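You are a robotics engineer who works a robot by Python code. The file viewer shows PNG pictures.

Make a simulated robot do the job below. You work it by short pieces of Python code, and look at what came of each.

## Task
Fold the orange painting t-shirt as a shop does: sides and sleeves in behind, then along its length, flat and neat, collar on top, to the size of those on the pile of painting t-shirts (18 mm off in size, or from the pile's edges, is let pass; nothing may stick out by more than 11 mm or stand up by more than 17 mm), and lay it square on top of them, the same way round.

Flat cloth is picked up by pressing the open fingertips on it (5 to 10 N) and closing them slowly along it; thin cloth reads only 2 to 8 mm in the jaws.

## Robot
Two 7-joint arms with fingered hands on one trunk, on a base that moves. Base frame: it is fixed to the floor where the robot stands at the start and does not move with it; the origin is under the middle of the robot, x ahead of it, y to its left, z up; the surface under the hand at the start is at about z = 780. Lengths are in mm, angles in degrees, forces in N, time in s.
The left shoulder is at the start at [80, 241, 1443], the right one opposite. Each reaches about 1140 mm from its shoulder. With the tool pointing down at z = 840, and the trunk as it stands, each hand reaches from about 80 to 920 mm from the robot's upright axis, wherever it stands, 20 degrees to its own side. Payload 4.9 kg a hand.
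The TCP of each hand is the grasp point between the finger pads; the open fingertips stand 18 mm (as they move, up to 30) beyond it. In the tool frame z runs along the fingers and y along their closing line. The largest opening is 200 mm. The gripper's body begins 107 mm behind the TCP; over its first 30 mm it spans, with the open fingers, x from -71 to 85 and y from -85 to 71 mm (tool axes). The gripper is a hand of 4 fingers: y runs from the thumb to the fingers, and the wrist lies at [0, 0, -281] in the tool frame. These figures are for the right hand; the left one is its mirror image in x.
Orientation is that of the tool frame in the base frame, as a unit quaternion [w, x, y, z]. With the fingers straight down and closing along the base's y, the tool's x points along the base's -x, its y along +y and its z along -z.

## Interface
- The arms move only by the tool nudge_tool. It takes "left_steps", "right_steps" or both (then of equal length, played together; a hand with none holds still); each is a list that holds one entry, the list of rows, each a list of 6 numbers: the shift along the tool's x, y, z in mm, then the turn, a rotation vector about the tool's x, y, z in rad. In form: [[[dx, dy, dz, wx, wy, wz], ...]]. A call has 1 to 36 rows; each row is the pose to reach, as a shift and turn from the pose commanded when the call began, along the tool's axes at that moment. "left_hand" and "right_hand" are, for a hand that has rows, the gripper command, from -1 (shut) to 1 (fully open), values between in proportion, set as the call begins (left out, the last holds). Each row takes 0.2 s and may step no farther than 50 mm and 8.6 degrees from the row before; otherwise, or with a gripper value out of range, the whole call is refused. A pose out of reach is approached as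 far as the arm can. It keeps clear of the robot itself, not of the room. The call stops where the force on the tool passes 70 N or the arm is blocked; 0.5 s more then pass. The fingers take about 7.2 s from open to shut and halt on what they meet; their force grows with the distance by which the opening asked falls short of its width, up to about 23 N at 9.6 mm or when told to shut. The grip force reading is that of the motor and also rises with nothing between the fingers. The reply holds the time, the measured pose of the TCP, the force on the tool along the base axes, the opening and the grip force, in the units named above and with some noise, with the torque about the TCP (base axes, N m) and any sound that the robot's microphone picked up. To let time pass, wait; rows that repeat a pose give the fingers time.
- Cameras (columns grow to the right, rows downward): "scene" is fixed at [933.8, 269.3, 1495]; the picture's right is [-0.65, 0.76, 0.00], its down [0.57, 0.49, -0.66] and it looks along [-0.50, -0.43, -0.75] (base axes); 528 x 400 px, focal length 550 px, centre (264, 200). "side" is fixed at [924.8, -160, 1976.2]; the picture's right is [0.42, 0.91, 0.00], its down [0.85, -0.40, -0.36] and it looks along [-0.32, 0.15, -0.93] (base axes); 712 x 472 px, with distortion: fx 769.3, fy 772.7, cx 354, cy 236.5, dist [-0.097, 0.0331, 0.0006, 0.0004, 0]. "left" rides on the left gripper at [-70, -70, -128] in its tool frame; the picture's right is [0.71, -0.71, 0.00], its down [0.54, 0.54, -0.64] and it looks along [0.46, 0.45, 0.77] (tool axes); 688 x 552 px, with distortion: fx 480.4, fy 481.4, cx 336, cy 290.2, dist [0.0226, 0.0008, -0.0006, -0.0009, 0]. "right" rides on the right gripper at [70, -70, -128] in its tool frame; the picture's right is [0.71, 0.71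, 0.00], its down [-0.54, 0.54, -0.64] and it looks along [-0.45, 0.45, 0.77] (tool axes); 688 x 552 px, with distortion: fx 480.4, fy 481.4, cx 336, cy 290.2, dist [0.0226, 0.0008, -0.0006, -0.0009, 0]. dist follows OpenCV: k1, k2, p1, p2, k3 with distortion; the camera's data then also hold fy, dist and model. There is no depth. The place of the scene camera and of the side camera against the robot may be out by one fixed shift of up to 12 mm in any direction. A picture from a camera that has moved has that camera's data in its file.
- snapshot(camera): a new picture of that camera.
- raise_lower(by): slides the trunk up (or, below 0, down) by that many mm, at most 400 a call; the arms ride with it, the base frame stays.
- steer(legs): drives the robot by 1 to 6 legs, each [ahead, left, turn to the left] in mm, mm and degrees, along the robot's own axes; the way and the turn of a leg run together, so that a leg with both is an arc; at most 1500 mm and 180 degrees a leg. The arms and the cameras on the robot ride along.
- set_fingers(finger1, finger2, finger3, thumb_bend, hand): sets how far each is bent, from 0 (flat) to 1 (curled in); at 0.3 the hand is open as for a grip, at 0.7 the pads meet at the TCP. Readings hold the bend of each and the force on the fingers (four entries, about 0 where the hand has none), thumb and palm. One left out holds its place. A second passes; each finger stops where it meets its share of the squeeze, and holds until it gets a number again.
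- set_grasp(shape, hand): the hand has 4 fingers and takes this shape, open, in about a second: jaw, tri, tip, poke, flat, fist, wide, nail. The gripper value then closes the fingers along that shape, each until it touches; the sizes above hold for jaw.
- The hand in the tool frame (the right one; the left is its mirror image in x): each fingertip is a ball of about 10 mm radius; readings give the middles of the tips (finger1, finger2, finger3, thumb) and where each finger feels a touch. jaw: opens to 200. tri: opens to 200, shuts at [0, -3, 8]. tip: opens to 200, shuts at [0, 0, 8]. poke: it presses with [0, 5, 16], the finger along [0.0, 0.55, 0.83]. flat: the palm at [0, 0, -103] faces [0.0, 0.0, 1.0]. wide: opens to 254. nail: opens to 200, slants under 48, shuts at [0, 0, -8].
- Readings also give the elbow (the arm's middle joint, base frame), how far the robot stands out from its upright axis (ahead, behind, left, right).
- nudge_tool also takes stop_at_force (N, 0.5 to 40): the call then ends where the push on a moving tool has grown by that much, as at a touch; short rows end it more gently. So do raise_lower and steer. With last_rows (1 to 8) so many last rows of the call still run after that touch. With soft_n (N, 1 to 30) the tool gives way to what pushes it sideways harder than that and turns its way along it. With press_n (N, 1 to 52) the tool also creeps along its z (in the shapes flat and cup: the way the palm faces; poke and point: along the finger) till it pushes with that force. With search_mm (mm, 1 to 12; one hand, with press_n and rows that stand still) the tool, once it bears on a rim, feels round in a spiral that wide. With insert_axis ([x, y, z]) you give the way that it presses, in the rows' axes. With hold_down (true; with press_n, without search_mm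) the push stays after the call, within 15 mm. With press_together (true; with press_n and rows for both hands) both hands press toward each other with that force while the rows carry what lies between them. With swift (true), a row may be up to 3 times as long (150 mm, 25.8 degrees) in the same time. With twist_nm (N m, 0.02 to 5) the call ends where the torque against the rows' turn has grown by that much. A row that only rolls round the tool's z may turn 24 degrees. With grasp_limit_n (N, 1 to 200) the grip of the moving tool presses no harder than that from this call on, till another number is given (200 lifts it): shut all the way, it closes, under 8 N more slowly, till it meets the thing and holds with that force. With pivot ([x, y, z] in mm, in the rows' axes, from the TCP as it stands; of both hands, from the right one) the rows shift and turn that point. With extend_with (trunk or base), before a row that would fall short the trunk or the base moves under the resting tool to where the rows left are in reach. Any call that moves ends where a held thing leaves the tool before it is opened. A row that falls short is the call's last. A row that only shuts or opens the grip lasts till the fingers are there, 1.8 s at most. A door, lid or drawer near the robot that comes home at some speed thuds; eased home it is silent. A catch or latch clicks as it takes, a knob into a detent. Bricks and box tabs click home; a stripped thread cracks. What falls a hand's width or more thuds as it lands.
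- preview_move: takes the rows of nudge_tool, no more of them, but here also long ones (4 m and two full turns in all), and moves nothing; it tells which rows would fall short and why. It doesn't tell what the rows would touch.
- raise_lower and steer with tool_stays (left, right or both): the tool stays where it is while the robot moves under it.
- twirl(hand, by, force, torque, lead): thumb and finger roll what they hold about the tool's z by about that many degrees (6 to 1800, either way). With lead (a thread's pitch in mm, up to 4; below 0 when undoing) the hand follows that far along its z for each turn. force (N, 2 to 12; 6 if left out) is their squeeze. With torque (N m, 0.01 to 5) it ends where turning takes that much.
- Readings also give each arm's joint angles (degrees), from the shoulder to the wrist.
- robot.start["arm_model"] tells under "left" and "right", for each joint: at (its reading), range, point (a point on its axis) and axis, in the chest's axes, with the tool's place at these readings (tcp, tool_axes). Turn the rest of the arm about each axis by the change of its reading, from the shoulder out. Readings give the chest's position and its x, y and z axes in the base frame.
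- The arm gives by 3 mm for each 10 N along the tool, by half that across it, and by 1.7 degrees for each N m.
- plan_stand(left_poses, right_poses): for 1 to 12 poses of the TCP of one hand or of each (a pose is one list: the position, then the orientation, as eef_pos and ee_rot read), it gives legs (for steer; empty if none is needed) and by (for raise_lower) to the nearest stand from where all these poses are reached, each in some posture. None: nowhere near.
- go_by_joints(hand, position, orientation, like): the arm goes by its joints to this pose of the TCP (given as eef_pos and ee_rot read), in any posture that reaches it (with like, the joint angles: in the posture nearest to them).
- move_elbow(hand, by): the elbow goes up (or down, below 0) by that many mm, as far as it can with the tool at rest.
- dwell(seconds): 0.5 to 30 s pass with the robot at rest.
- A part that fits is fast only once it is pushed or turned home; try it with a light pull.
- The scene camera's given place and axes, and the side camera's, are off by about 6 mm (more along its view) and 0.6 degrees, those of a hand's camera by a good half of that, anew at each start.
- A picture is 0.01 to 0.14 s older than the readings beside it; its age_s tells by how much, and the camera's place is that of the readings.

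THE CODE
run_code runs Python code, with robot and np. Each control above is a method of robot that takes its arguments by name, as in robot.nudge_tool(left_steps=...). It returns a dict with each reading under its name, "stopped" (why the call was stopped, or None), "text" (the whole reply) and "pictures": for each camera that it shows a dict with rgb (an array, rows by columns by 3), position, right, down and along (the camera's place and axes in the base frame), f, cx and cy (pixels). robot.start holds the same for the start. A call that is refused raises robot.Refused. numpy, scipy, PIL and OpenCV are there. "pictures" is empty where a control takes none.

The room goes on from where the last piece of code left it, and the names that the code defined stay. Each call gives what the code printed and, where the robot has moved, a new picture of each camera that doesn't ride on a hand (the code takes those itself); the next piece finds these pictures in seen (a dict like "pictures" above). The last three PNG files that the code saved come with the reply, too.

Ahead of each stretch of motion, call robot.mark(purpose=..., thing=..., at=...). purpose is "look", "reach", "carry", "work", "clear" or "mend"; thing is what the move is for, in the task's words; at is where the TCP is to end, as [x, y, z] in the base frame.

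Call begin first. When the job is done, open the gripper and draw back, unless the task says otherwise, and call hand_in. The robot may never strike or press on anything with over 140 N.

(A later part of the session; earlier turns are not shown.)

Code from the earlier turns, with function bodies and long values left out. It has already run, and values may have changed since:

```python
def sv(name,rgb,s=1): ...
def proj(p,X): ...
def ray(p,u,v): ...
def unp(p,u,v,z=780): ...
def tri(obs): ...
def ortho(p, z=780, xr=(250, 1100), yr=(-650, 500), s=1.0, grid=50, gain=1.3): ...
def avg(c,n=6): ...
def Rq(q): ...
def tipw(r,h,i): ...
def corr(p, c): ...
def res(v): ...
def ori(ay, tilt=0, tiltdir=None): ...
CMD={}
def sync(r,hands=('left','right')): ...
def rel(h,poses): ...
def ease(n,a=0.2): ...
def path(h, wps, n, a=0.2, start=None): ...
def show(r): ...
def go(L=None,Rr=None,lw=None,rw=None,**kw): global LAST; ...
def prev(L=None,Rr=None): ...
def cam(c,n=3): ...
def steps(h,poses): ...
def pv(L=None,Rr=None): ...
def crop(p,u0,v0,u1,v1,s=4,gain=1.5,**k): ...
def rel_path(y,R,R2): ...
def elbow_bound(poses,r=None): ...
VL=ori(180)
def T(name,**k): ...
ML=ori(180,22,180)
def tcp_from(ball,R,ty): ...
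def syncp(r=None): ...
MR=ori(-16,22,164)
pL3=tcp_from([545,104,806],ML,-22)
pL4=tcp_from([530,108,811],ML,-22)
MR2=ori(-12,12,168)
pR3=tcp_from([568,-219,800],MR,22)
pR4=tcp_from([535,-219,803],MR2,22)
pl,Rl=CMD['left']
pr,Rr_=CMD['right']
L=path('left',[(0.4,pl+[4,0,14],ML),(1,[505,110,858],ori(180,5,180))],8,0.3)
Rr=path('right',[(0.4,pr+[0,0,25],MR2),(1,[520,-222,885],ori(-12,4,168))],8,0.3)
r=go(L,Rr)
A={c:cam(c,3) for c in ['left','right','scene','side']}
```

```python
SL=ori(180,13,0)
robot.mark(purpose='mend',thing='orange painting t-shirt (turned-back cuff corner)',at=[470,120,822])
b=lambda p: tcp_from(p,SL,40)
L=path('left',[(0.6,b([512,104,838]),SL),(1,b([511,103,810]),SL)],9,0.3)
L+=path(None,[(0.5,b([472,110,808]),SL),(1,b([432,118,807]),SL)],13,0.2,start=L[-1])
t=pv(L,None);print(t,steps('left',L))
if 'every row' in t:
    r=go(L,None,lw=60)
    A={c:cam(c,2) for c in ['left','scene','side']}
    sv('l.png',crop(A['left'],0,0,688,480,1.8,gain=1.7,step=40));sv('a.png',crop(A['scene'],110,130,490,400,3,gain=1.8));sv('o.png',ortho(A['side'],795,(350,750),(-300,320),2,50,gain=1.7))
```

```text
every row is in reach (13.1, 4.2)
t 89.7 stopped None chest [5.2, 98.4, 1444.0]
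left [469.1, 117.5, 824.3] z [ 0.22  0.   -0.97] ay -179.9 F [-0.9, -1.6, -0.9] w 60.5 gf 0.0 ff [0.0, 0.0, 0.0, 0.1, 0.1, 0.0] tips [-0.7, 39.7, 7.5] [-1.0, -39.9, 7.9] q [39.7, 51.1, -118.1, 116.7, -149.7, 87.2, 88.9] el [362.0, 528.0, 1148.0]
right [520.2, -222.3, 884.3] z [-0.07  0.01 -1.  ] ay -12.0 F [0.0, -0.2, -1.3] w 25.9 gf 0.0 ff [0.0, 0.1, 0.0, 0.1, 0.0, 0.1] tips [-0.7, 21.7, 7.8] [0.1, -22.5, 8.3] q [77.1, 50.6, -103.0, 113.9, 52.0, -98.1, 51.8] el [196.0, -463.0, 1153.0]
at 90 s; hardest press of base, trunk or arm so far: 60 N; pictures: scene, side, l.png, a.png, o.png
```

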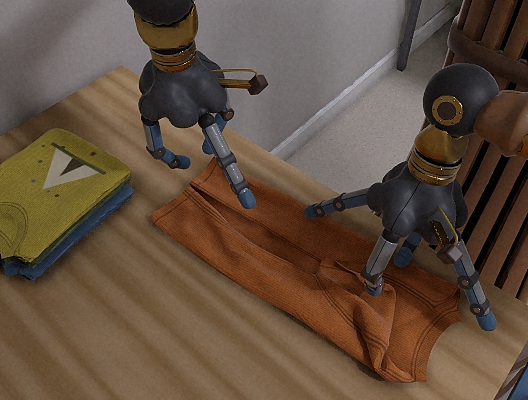

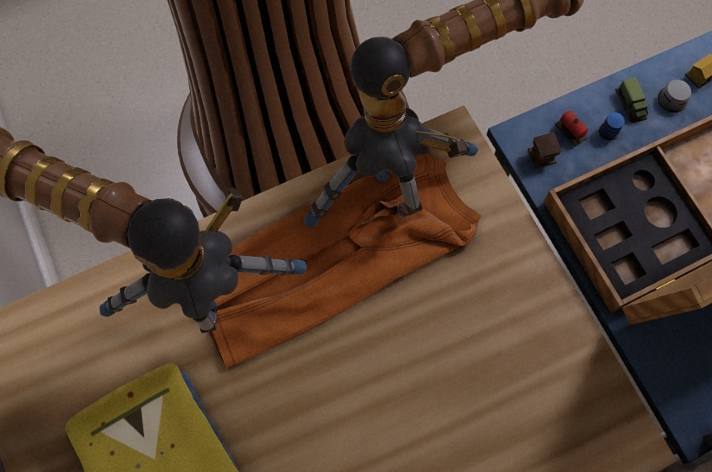

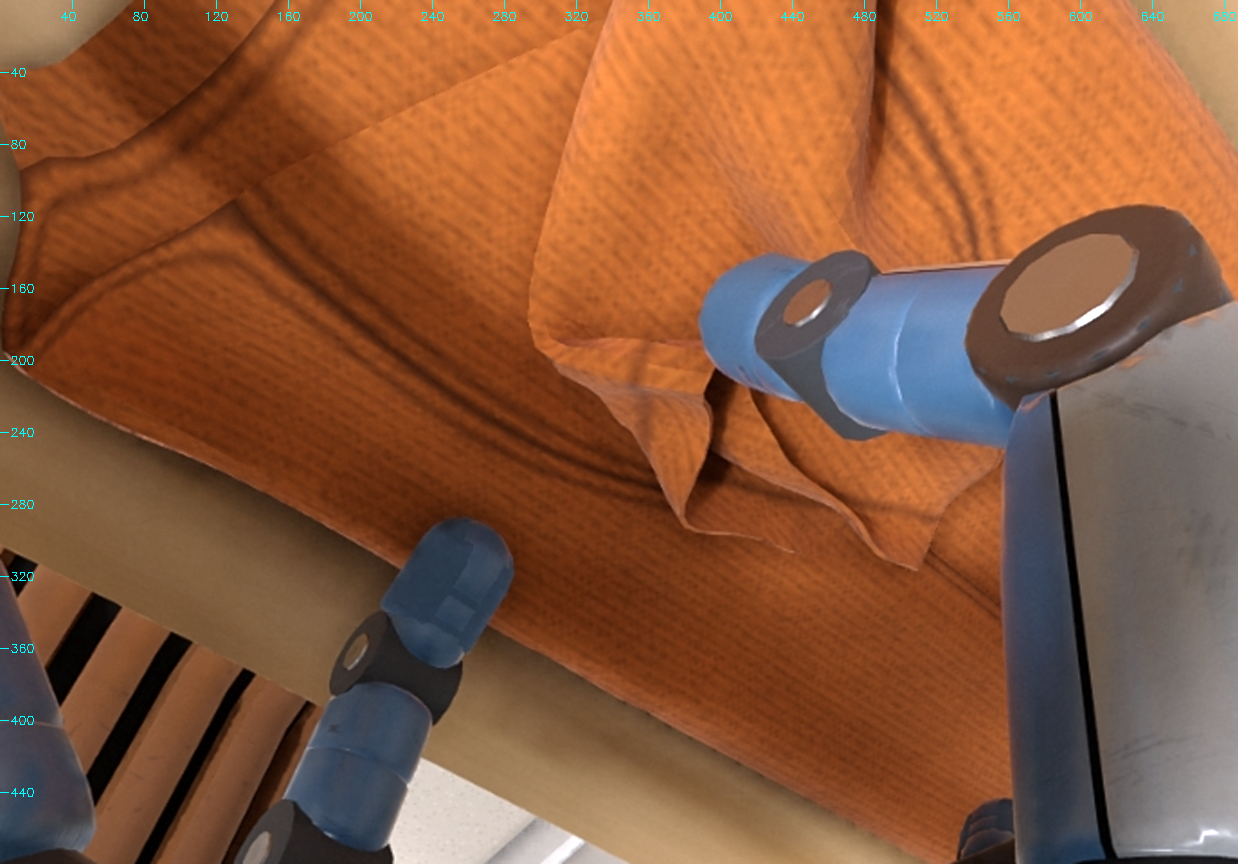

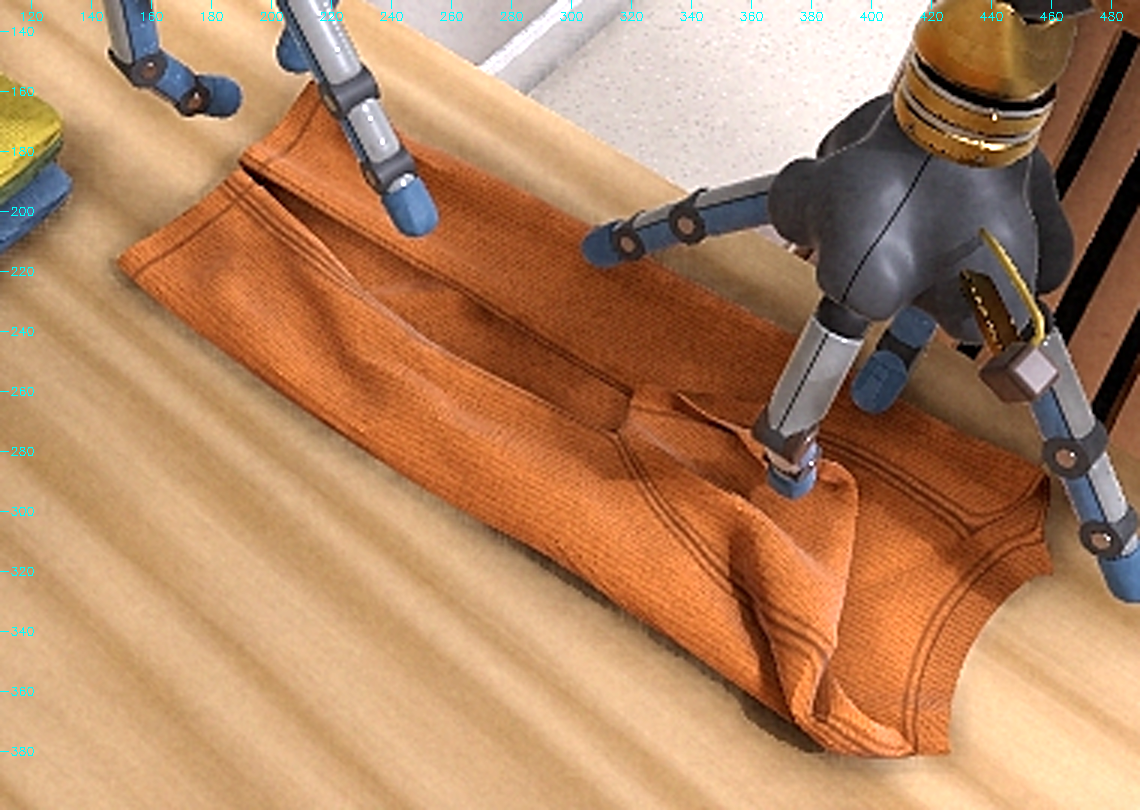

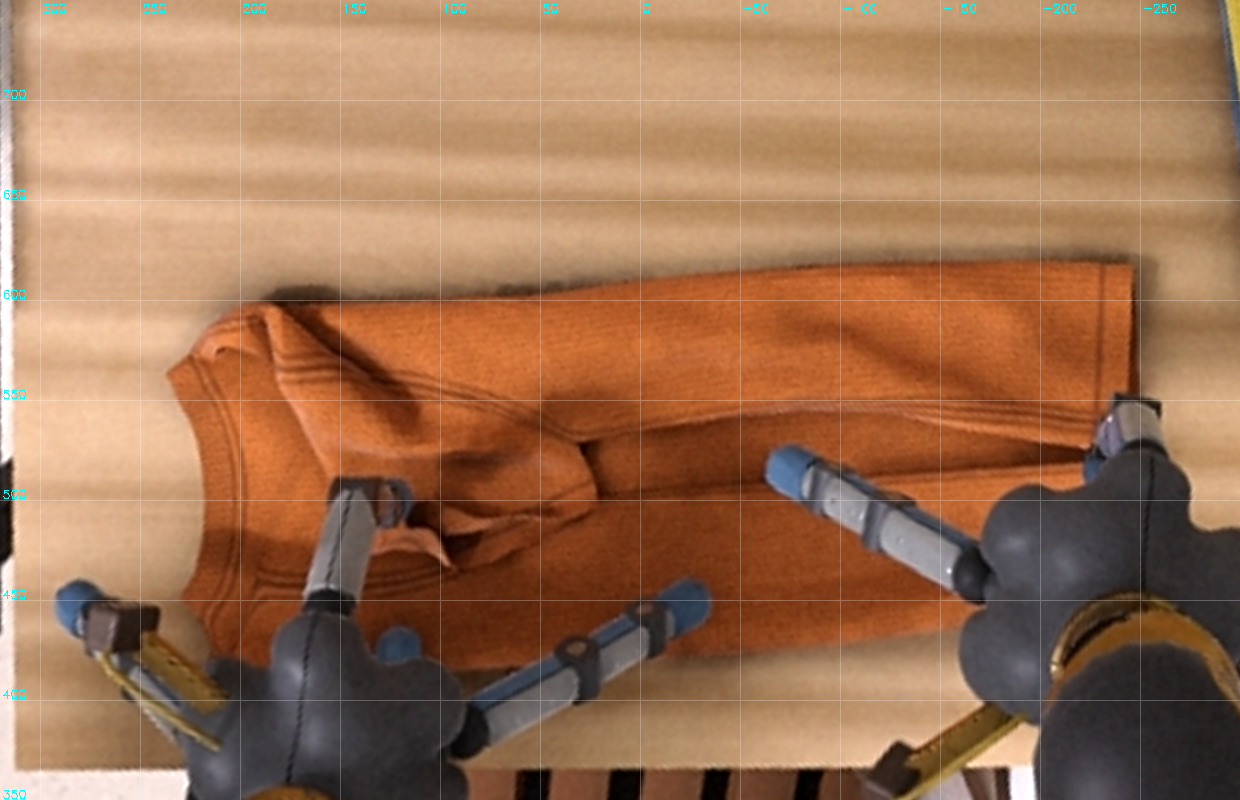

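```python
for z in (800,808,816): print(z,[np.round(unp(A['left'],*uv,z)).tolist() for uv in [(305,190),(355,205),(393,218),(383,293)]])
GL=ori(180,4,0)
L=path('left',[(0.6,[478,116,826],ori(180,7,0)),(1,[478,116,816],GL)],7,0.3)
r=go(L,None,lw=28)
A={c:cam(c,2) for c in ['left']}
sv('l.png',crop(A['left'],140,40,540,400,2.5,gain=1.7,step=40))
```

```text
800 [[480.0, 137.0, 800.0], [488.0, 120.0, 800.0], [494.0, 105.0, 800.0], [469.0, 84.0, 800.0]]
808 [[481.0, 140.0, 808.0], [489.0, 123.0, 808.0], [494.0, 109.0, 808.0], [471.0, 89.0, 808.0]]
816 [[483.0, 142.0, 816.0], [490.0, 126.0, 816.0], [495.0, 113.0, 816.0], [473.0, 94.0, 816.0]]
t 91.6 stopped None chest [5.5, 98.3, 1444.0]
left [478.0, 115.3, 816.1] z [ 0.07  0.   -1.  ] ay -179.9 F [-0.6, -0.5, 0.5] w 26.6 gf 0.1 ff [0.1, 0.0, 0.0, 0.1, 0.1, 0.0] tips [-0.1, 22.4, 7.7] [0.4, -23.5, 8.0] q [37.9, 51.0, -112.7, 110.8, -138.3, 86.2, 82.5] el [369.0, 519.0, 1150.0]
right [520.3, -222.4, 884.2] z [-0.07  0.01 -1.  ] ay -12.0 F [-0.1, -0.2, -1.4] w 25.9 gf 0.0 ff [0.0, 0.0, 0.1, 0.0, 0.0, 0.1] tips [-0.7, 21.7, 7.8] [0.1, -22.5, 8.3] q [77.1, 50.6, -103.0, 113.9, 52.0, -98.1, 51.8] el [196.0, -463.0, 1153.0]
at 92 s; hardest press of base, trunk or arm so far: 60 N; pictures: scene, side, l.png
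```

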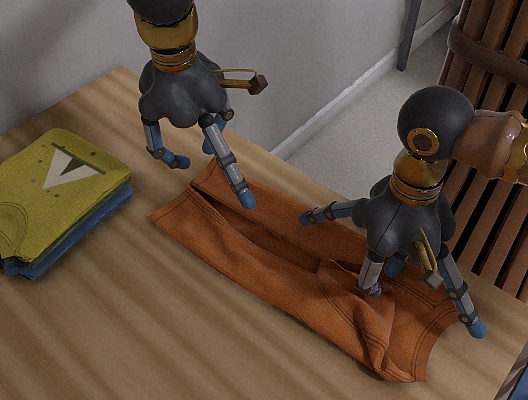

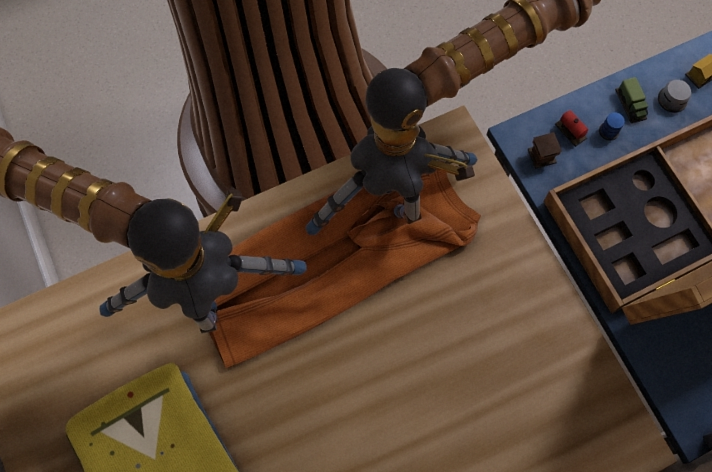

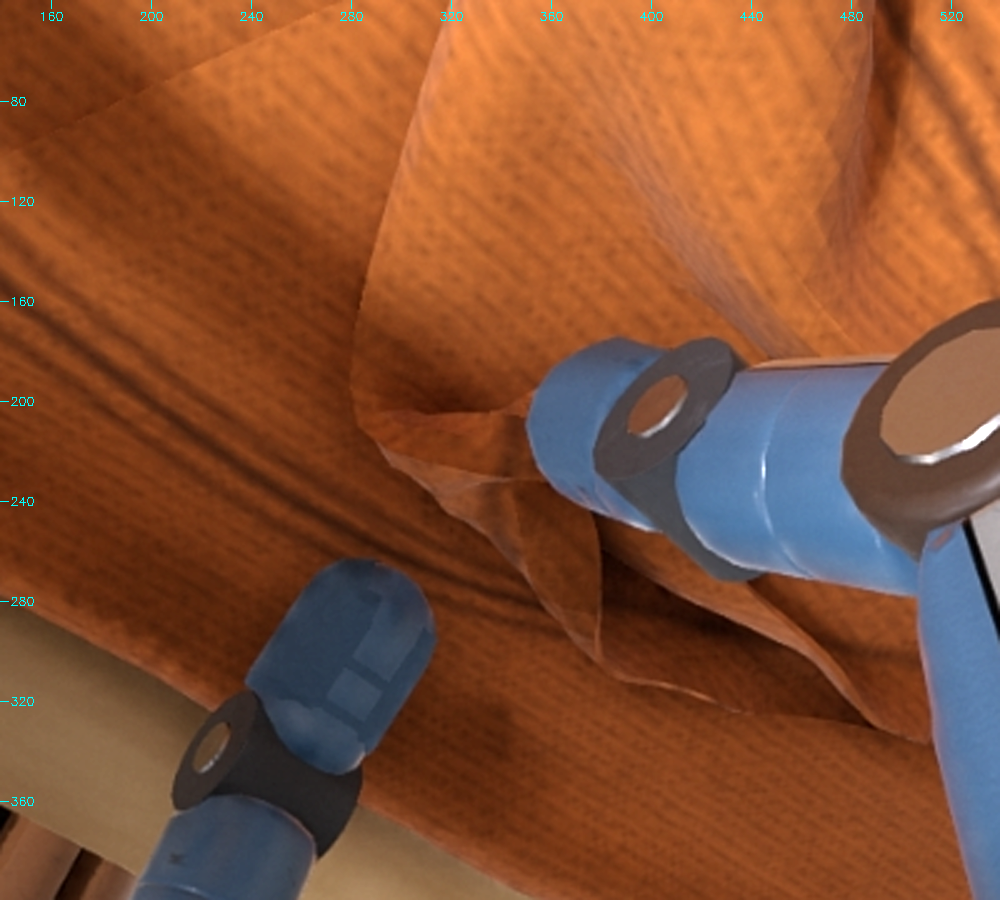

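```python
L=[(np.array([478-2*min(i,5),116,816-min(i,2)]),GL) for i in range(1,11)]
r=go(L,None,lw=0)
A={c:cam(c,2) for c in ['left','scene']}
sv('l.png',crop(A['left'],140,40,540,400,2.5,gain=1.7,step=40));sv('a.png',crop(A['scene'],300,230,480,395,5,gain=1.8))
```

```text
t 94.1 stopped None chest [5.4, 98.4, 1444.0]
left [467.9, 115.6, 814.1] z [ 0.07  0.   -1.  ] ay -179.9 F [1.6, -0.1, 0.2] w 0.0 gf 23.1 ff [0.1, 0.0, 0.0, 0.0, 0.0, 0.0] tips [-0.8, 7.8, 12.4] [0.5, -5.4, 8.8] q [38.4, 50.7, -113.8, 111.7, -139.1, 86.4, 83.5] el [366.0, 520.0, 1148.0]
right [520.2, -222.3, 884.3] z [-0.07  0.01 -1.  ] ay -12.0 F [-0.1, -0.2, -1.4] w 25.9 gf 0.1 ff [0.0, 0.0, 0.0, 0.1, 0.0, 0.1] tips [-0.7, 21.7, 7.8] [0.1, -22.5, 8.3] q [77.1, 50.6, -103.0, 113.9, 52.0, -98.1, 51.8] el [196.0, -463.0, 1153.0]
at 95 s; hardest press of base, trunk or arm so far: 60 N; pictures: scene, side, l.png, a.png
```

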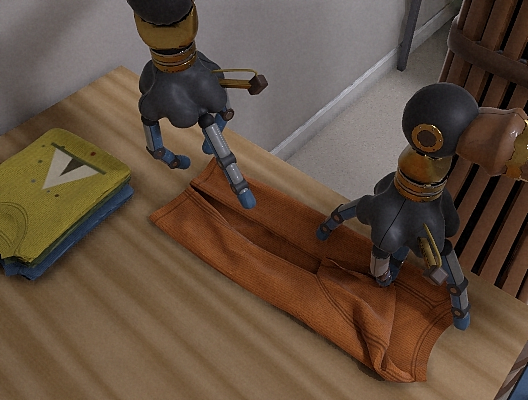

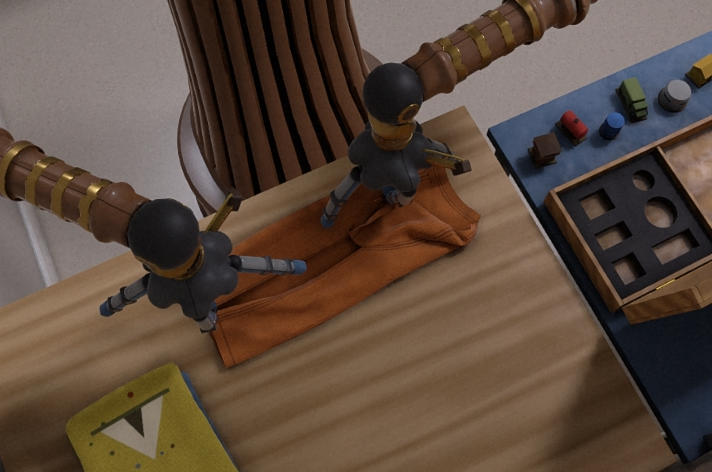

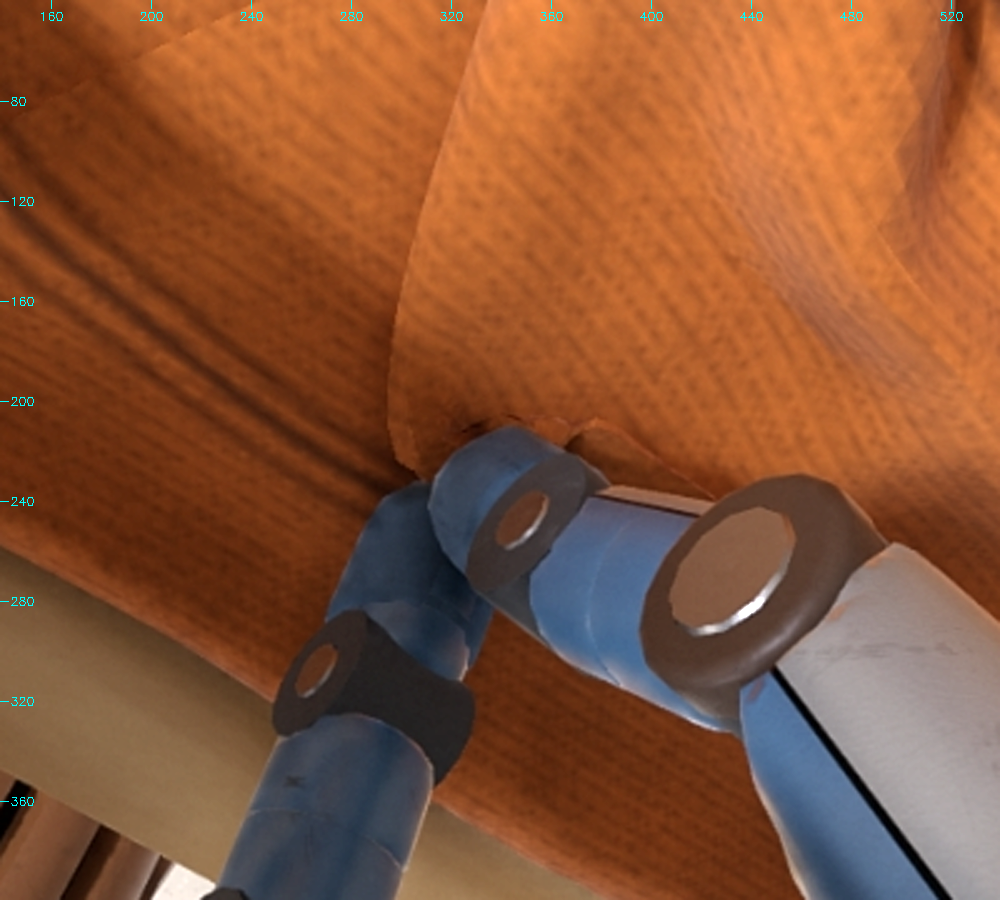

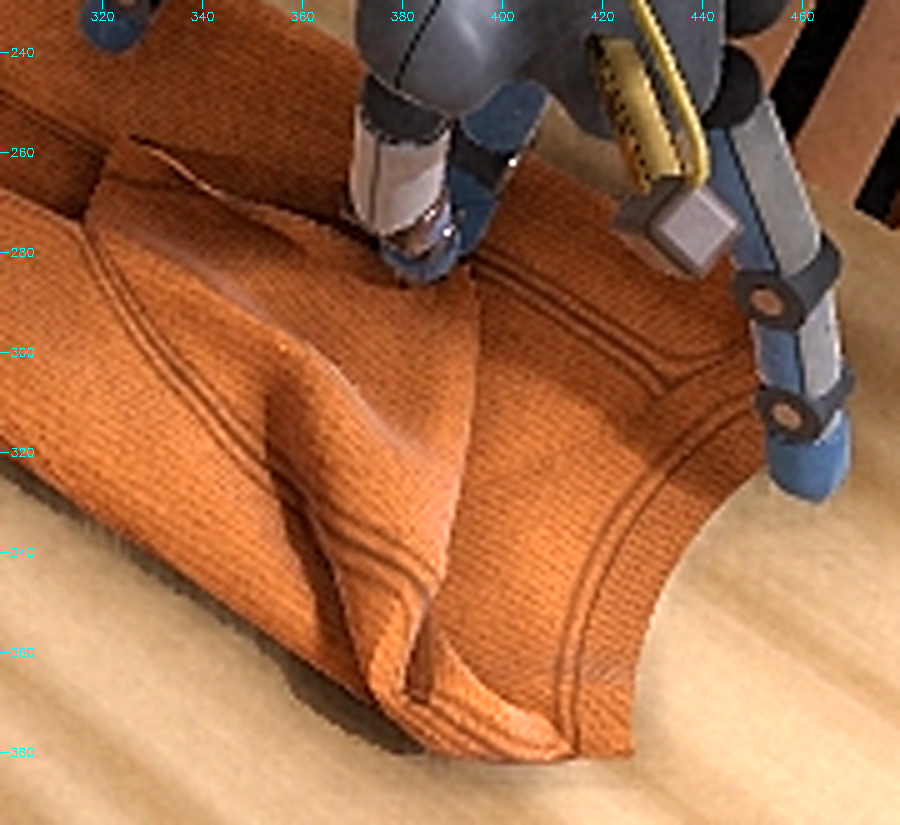

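```python
G2=ori(180,8,180)
L=path('left',[(0.3,[459,116,814],ori(180,2,180)),(1,[424,117,814],G2)],10,0.2)
L+=path(None,[(0.3,[430,118,838],G2),(0.7,[520,125,850],ori(180,3,180)),(1,[548,130,836],VL)],10,0.3,start=L[-1])
t=pv(L,None);print(t,steps('left',L))
if 'every row' in t:
    r=go(L,None,lw=24)
    A={c:cam(c,3) for c in ['left','scene','side']}
    sv('l.png',crop(A['left'],0,0,688,480,1.8,gain=1.7,step=40));sv('a.png',crop(A['scene'],280,230,480,395,5,gain=1.8));sv('o.png',ortho(A['side'],795,(350,750),(-300,320),2,50,gain=1.7))
```

```text
every row is in reach (35.8, 2.3)
t 98.9 stopped None chest [5.8, 98.4, 1443.6]
left [547.5, 129.2, 836.3] z [-0.  0. -1.] ay 179.8 F [-0.9, -2.0, 0.2] w 23.4 gf 0.2 ff [0.1, 0.0, 0.0, 0.1, 0.1, 0.1] tips [0.2, 22.6, 7.5] [-0.1, -21.7, 8.5] q [35.1, 54.0, -104.2, 102.4, -128.3, 86.1, 73.1] el [394.0, 513.0, 1173.0]
right [520.2, -222.3, 884.3] z [-0.07  0.01 -1.  ] ay -12.0 F [-0.7, -0.8, -1.2] w 25.9 gf 0.0 ff [0.1, 0.0, 0.0, 0.0, 0.0, 0.0] tips [-0.7, 21.7, 7.8] [0.1, -22.5, 8.3] q [77.1, 50.6, -103.0, 114.0, 52.0, -98.1, 51.9] el [196.0, -463.0, 1153.0]
at 99 s; hardest press of base, trunk or arm so far: 60 N; pictures: scene, side, l.png, a.png, o.png
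```

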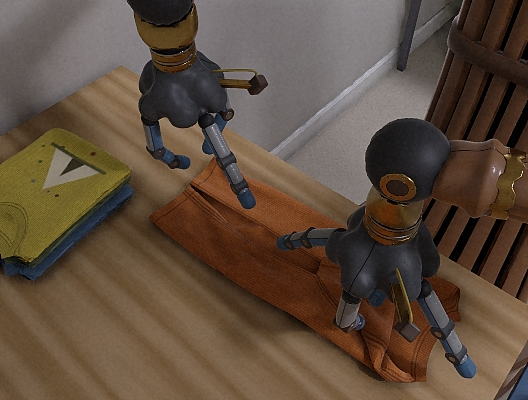

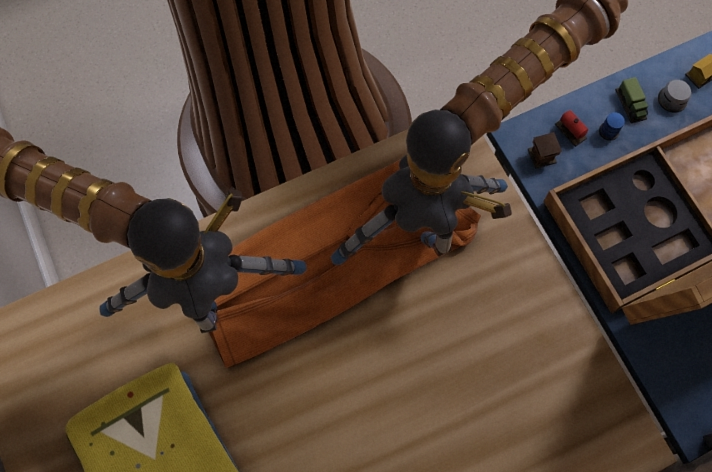

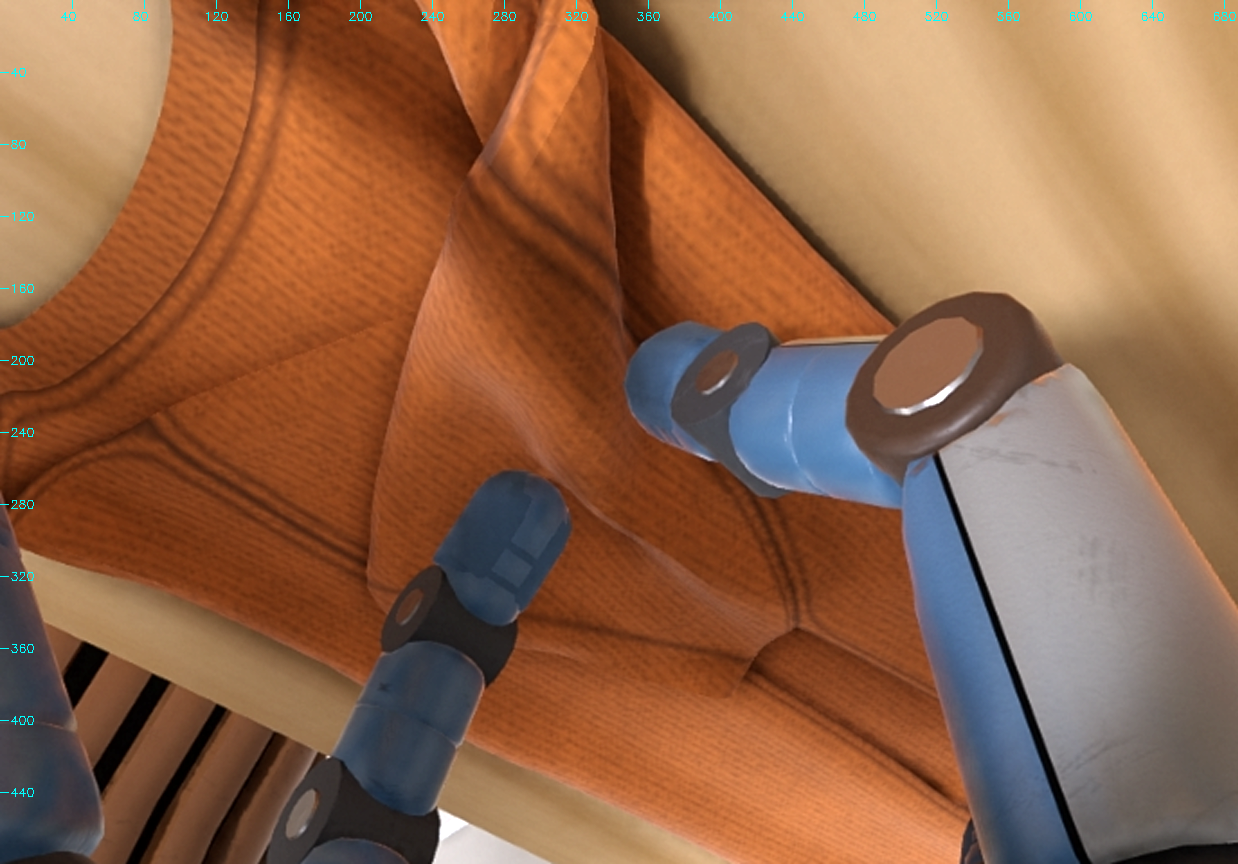

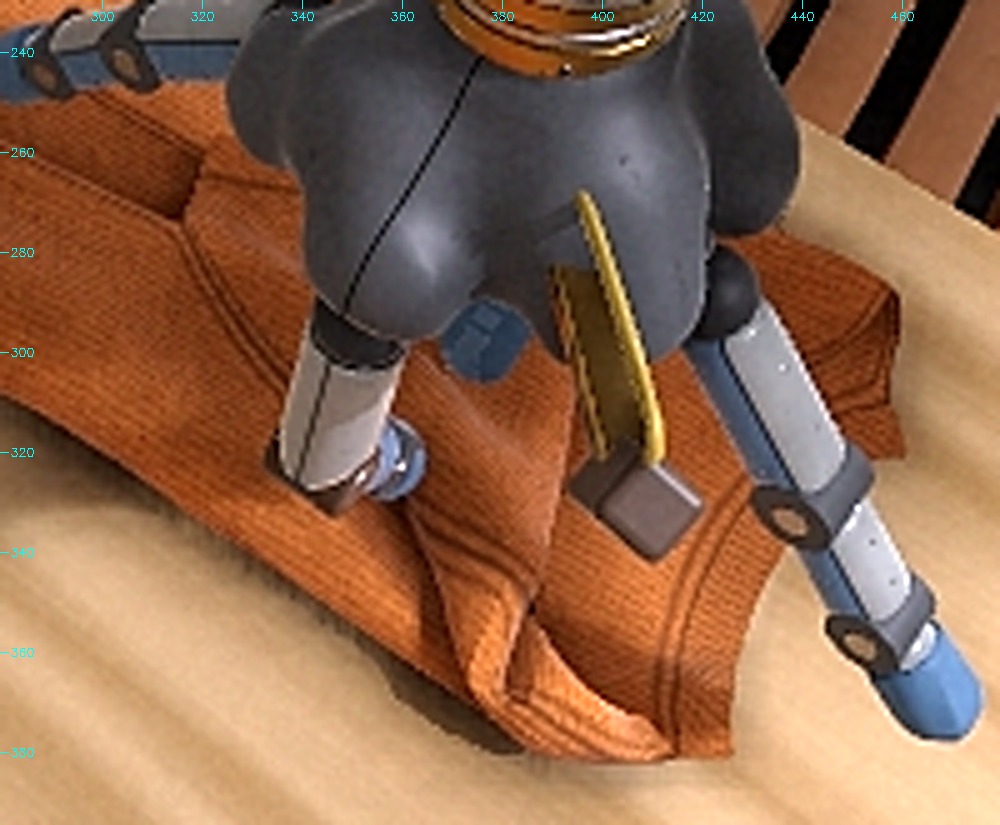

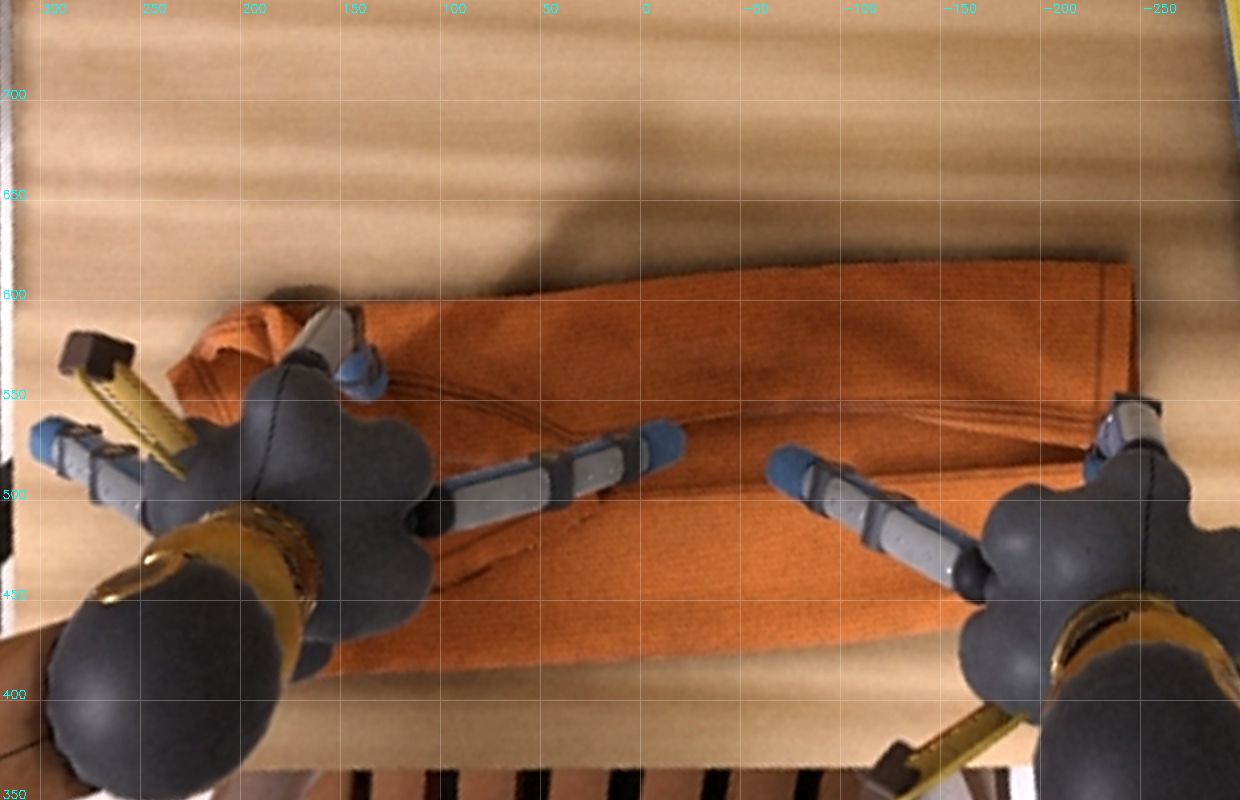

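```python
T('seam',left=(270,92),scene=(386,346))
robot.mark(purpose='mend',thing='orange painting t-shirt (shoulder pleat)',at=[550,215,812])
L=path('left',[(0.5,[555,152,832],VL),(1,[556,158,817],VL)],5,0.3)
L+=path(None,[(0.5,[553,182,813],VL),(1,[549,206,811],VL)],9,0.2,start=L[-1])
L+=path(None,[(1,[540,206,860],VL)],5,0.3,start=L[-1])
t=pv(L,None);print(t,steps('left',L))
if 'every row' in t:
    r=go(L,None)
    A={c:cam(c,3) for c in ['left','scene','side']}
    sv('l.png',crop(A['left'],0,0,688,480,1.8,gain=1.7,step=40));sv('a.png',crop(A['scene'],280,230,480,395,5,gain=1.8));sv('o.png',ortho(A['side'],795,(350,750),(-300,320),2,50,gain=1.7))
```

```text
seam [573.4 179.6 823.4] [[3.9, 3.9], [0.9, 0.7]]
every row is in reach (12.6, 0.0)
t 103.1 stopped None chest [5.6, 98.9, 1443.5]
left [539.6, 205.9, 860.6] z [ 0.  0. -1.] ay 179.8 F [-1.7, -0.8, 0.6] w 23.4 gf 0.0 ff [0.0, 0.1, 0.0, 0.1, 0.0, 0.0] tips [0.2, 22.6, 7.5] [-0.1, -21.7, 8.5] q [46.2, 57.3, -107.8, 110.0, -126.9, 86.7, 70.0] el [364.0, 580.9, 1192.0]
right [520.2, -222.1, 884.3] z [-0.07  0.01 -1.  ] ay -12.0 F [-0.7, -0.9, -1.1] w 25.9 gf 0.0 ff [0.0, 0.1, 0.0, 0.0, 0.1, 0.0] tips [-0.7, 21.7, 7.8] [0.1, -22.5, 8.3] q [77.1, 50.6, -103.0, 114.0, 52.1, -98.1, 51.8] el [196.0, -463.0, 1153.0]
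at 103 s; hardest press of base, trunk or arm so far: 60 N; pictures: scene, side, l.png, a.png, o.png
```

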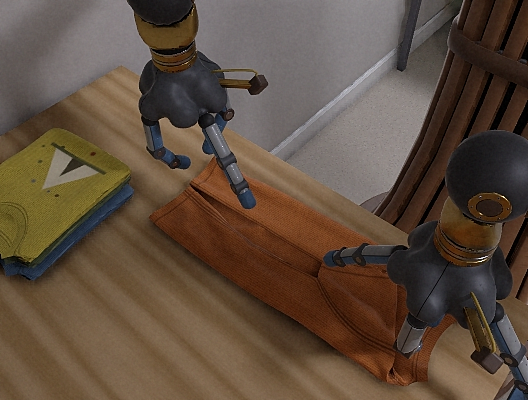

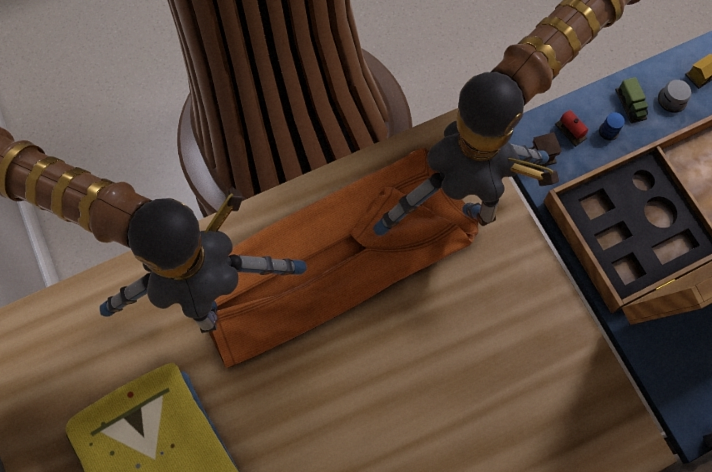

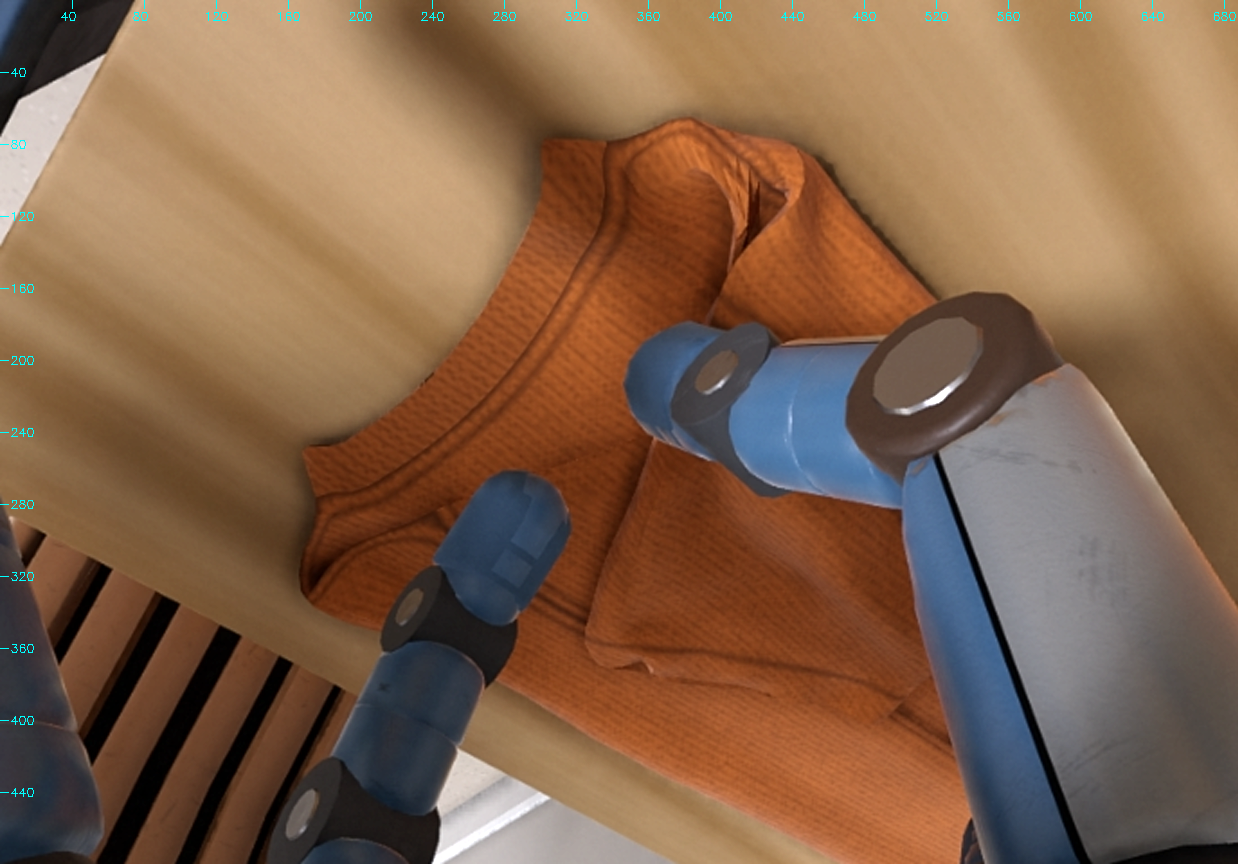

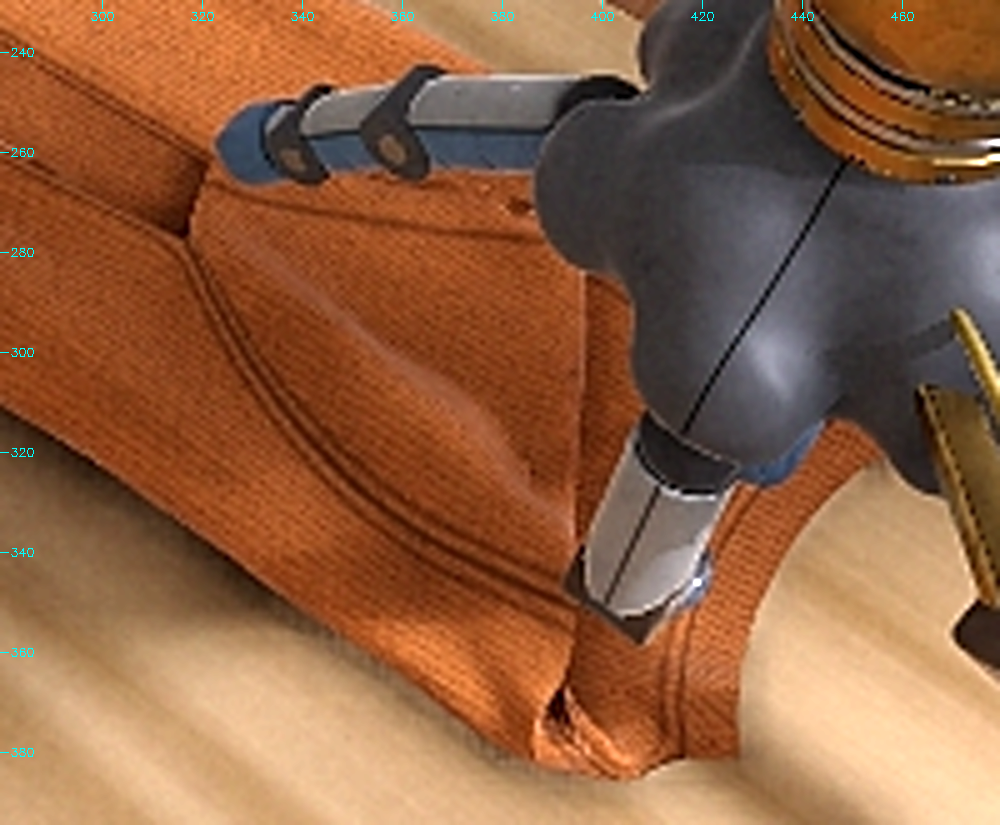

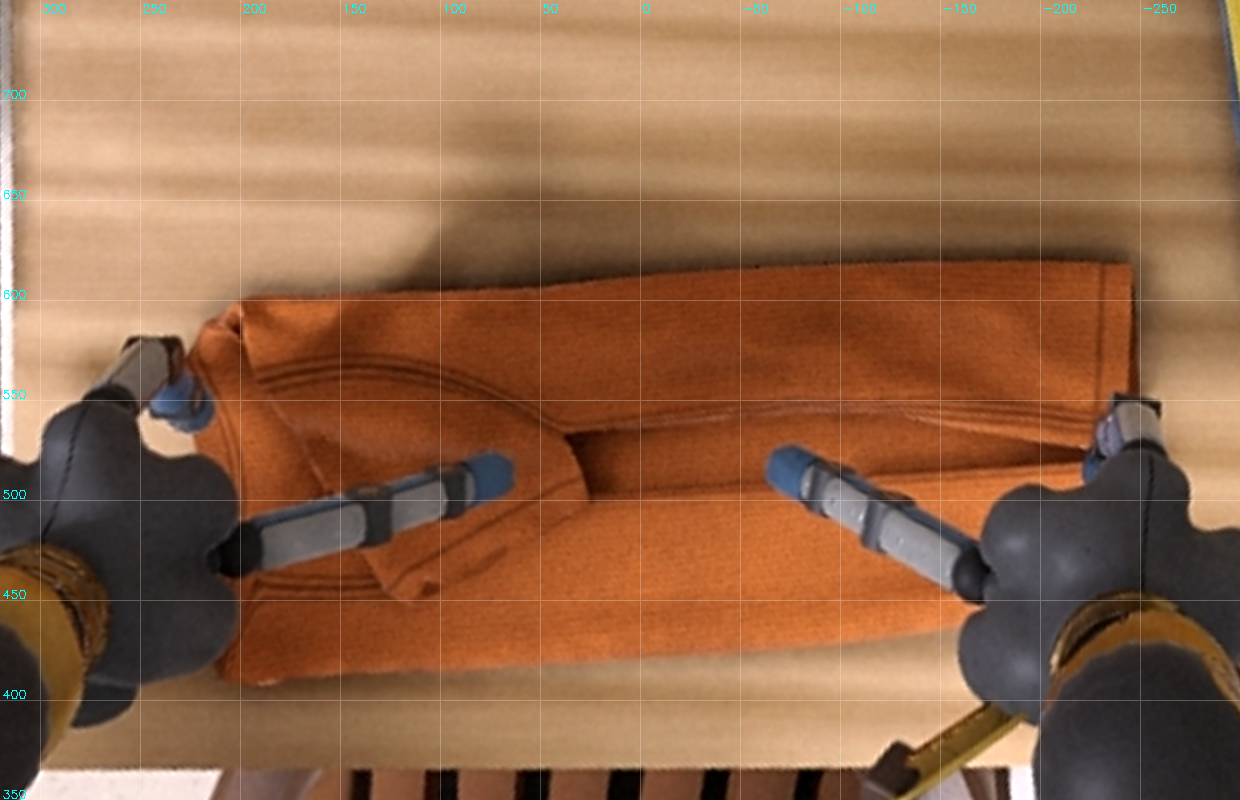

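```python
A={c:cam(c,3) for c in ['right','scene','side']}
sv('a.png',crop(A['scene'],130,140,290,260,7,gain=1.7,step=10));sv('b.png',crop(A['right'],0,0,688,400,1.8,gain=1.6,step=40));sv('c.png',crop(A['side'],160,230,320,380,7,gain=1.9,step=10))
NL=ori(70,6,160); NR=ori(93,6,3)
L2=[([560,0,900],ori(120,3,170)),([585,-238,860],NL),([585,-238,800],NL),([580,-150,960],NL),([572,0,1030],NL),([565,140,950],NL),([560,200,825],NL)]
R2=[([470,-235,900],ori(50,3,3)),([456,-243,860],NR),([456,-243,800],NR),([450,-155,960],NR),([442,-5,1030],NR),([435,135,950],NR),([430,195,825],NR)]
print(robot.preview_move(left_steps=rel('left',L2),right_steps=rel('right',R2))['text']);print([elbow_bound([p]) for p in R2])
```

```text
left hand would fall short: row 3 (row 3: the arm is stretched; short by 19.0 mm and 0.0 degrees; another posture of the arm reaches the last pose; with extend_with the robot looks for a place from which the rows are in reach)
left fingertips at the last pose, as now bent (base frame): [[695.0, 151.0, 821.0], [567.0, 220.0, 817.0], [425.0, 249.0, 854.0], [552.0, 179.0, 817.0]]
right fingertips at the last pose, as now bent (base frame): [[287.0, 187.0, 820.0], [430.0, 217.0, 816.0], [574.0, 202.0, 853.0], [432.0, 172.0, 816.0]]
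[-551, -553, -540, -534, -423, -282, -223]
at 103 s; hardest press of base, trunk or arm so far: 60 N; pictures: scene, side, a.png, b.png, c.png
```

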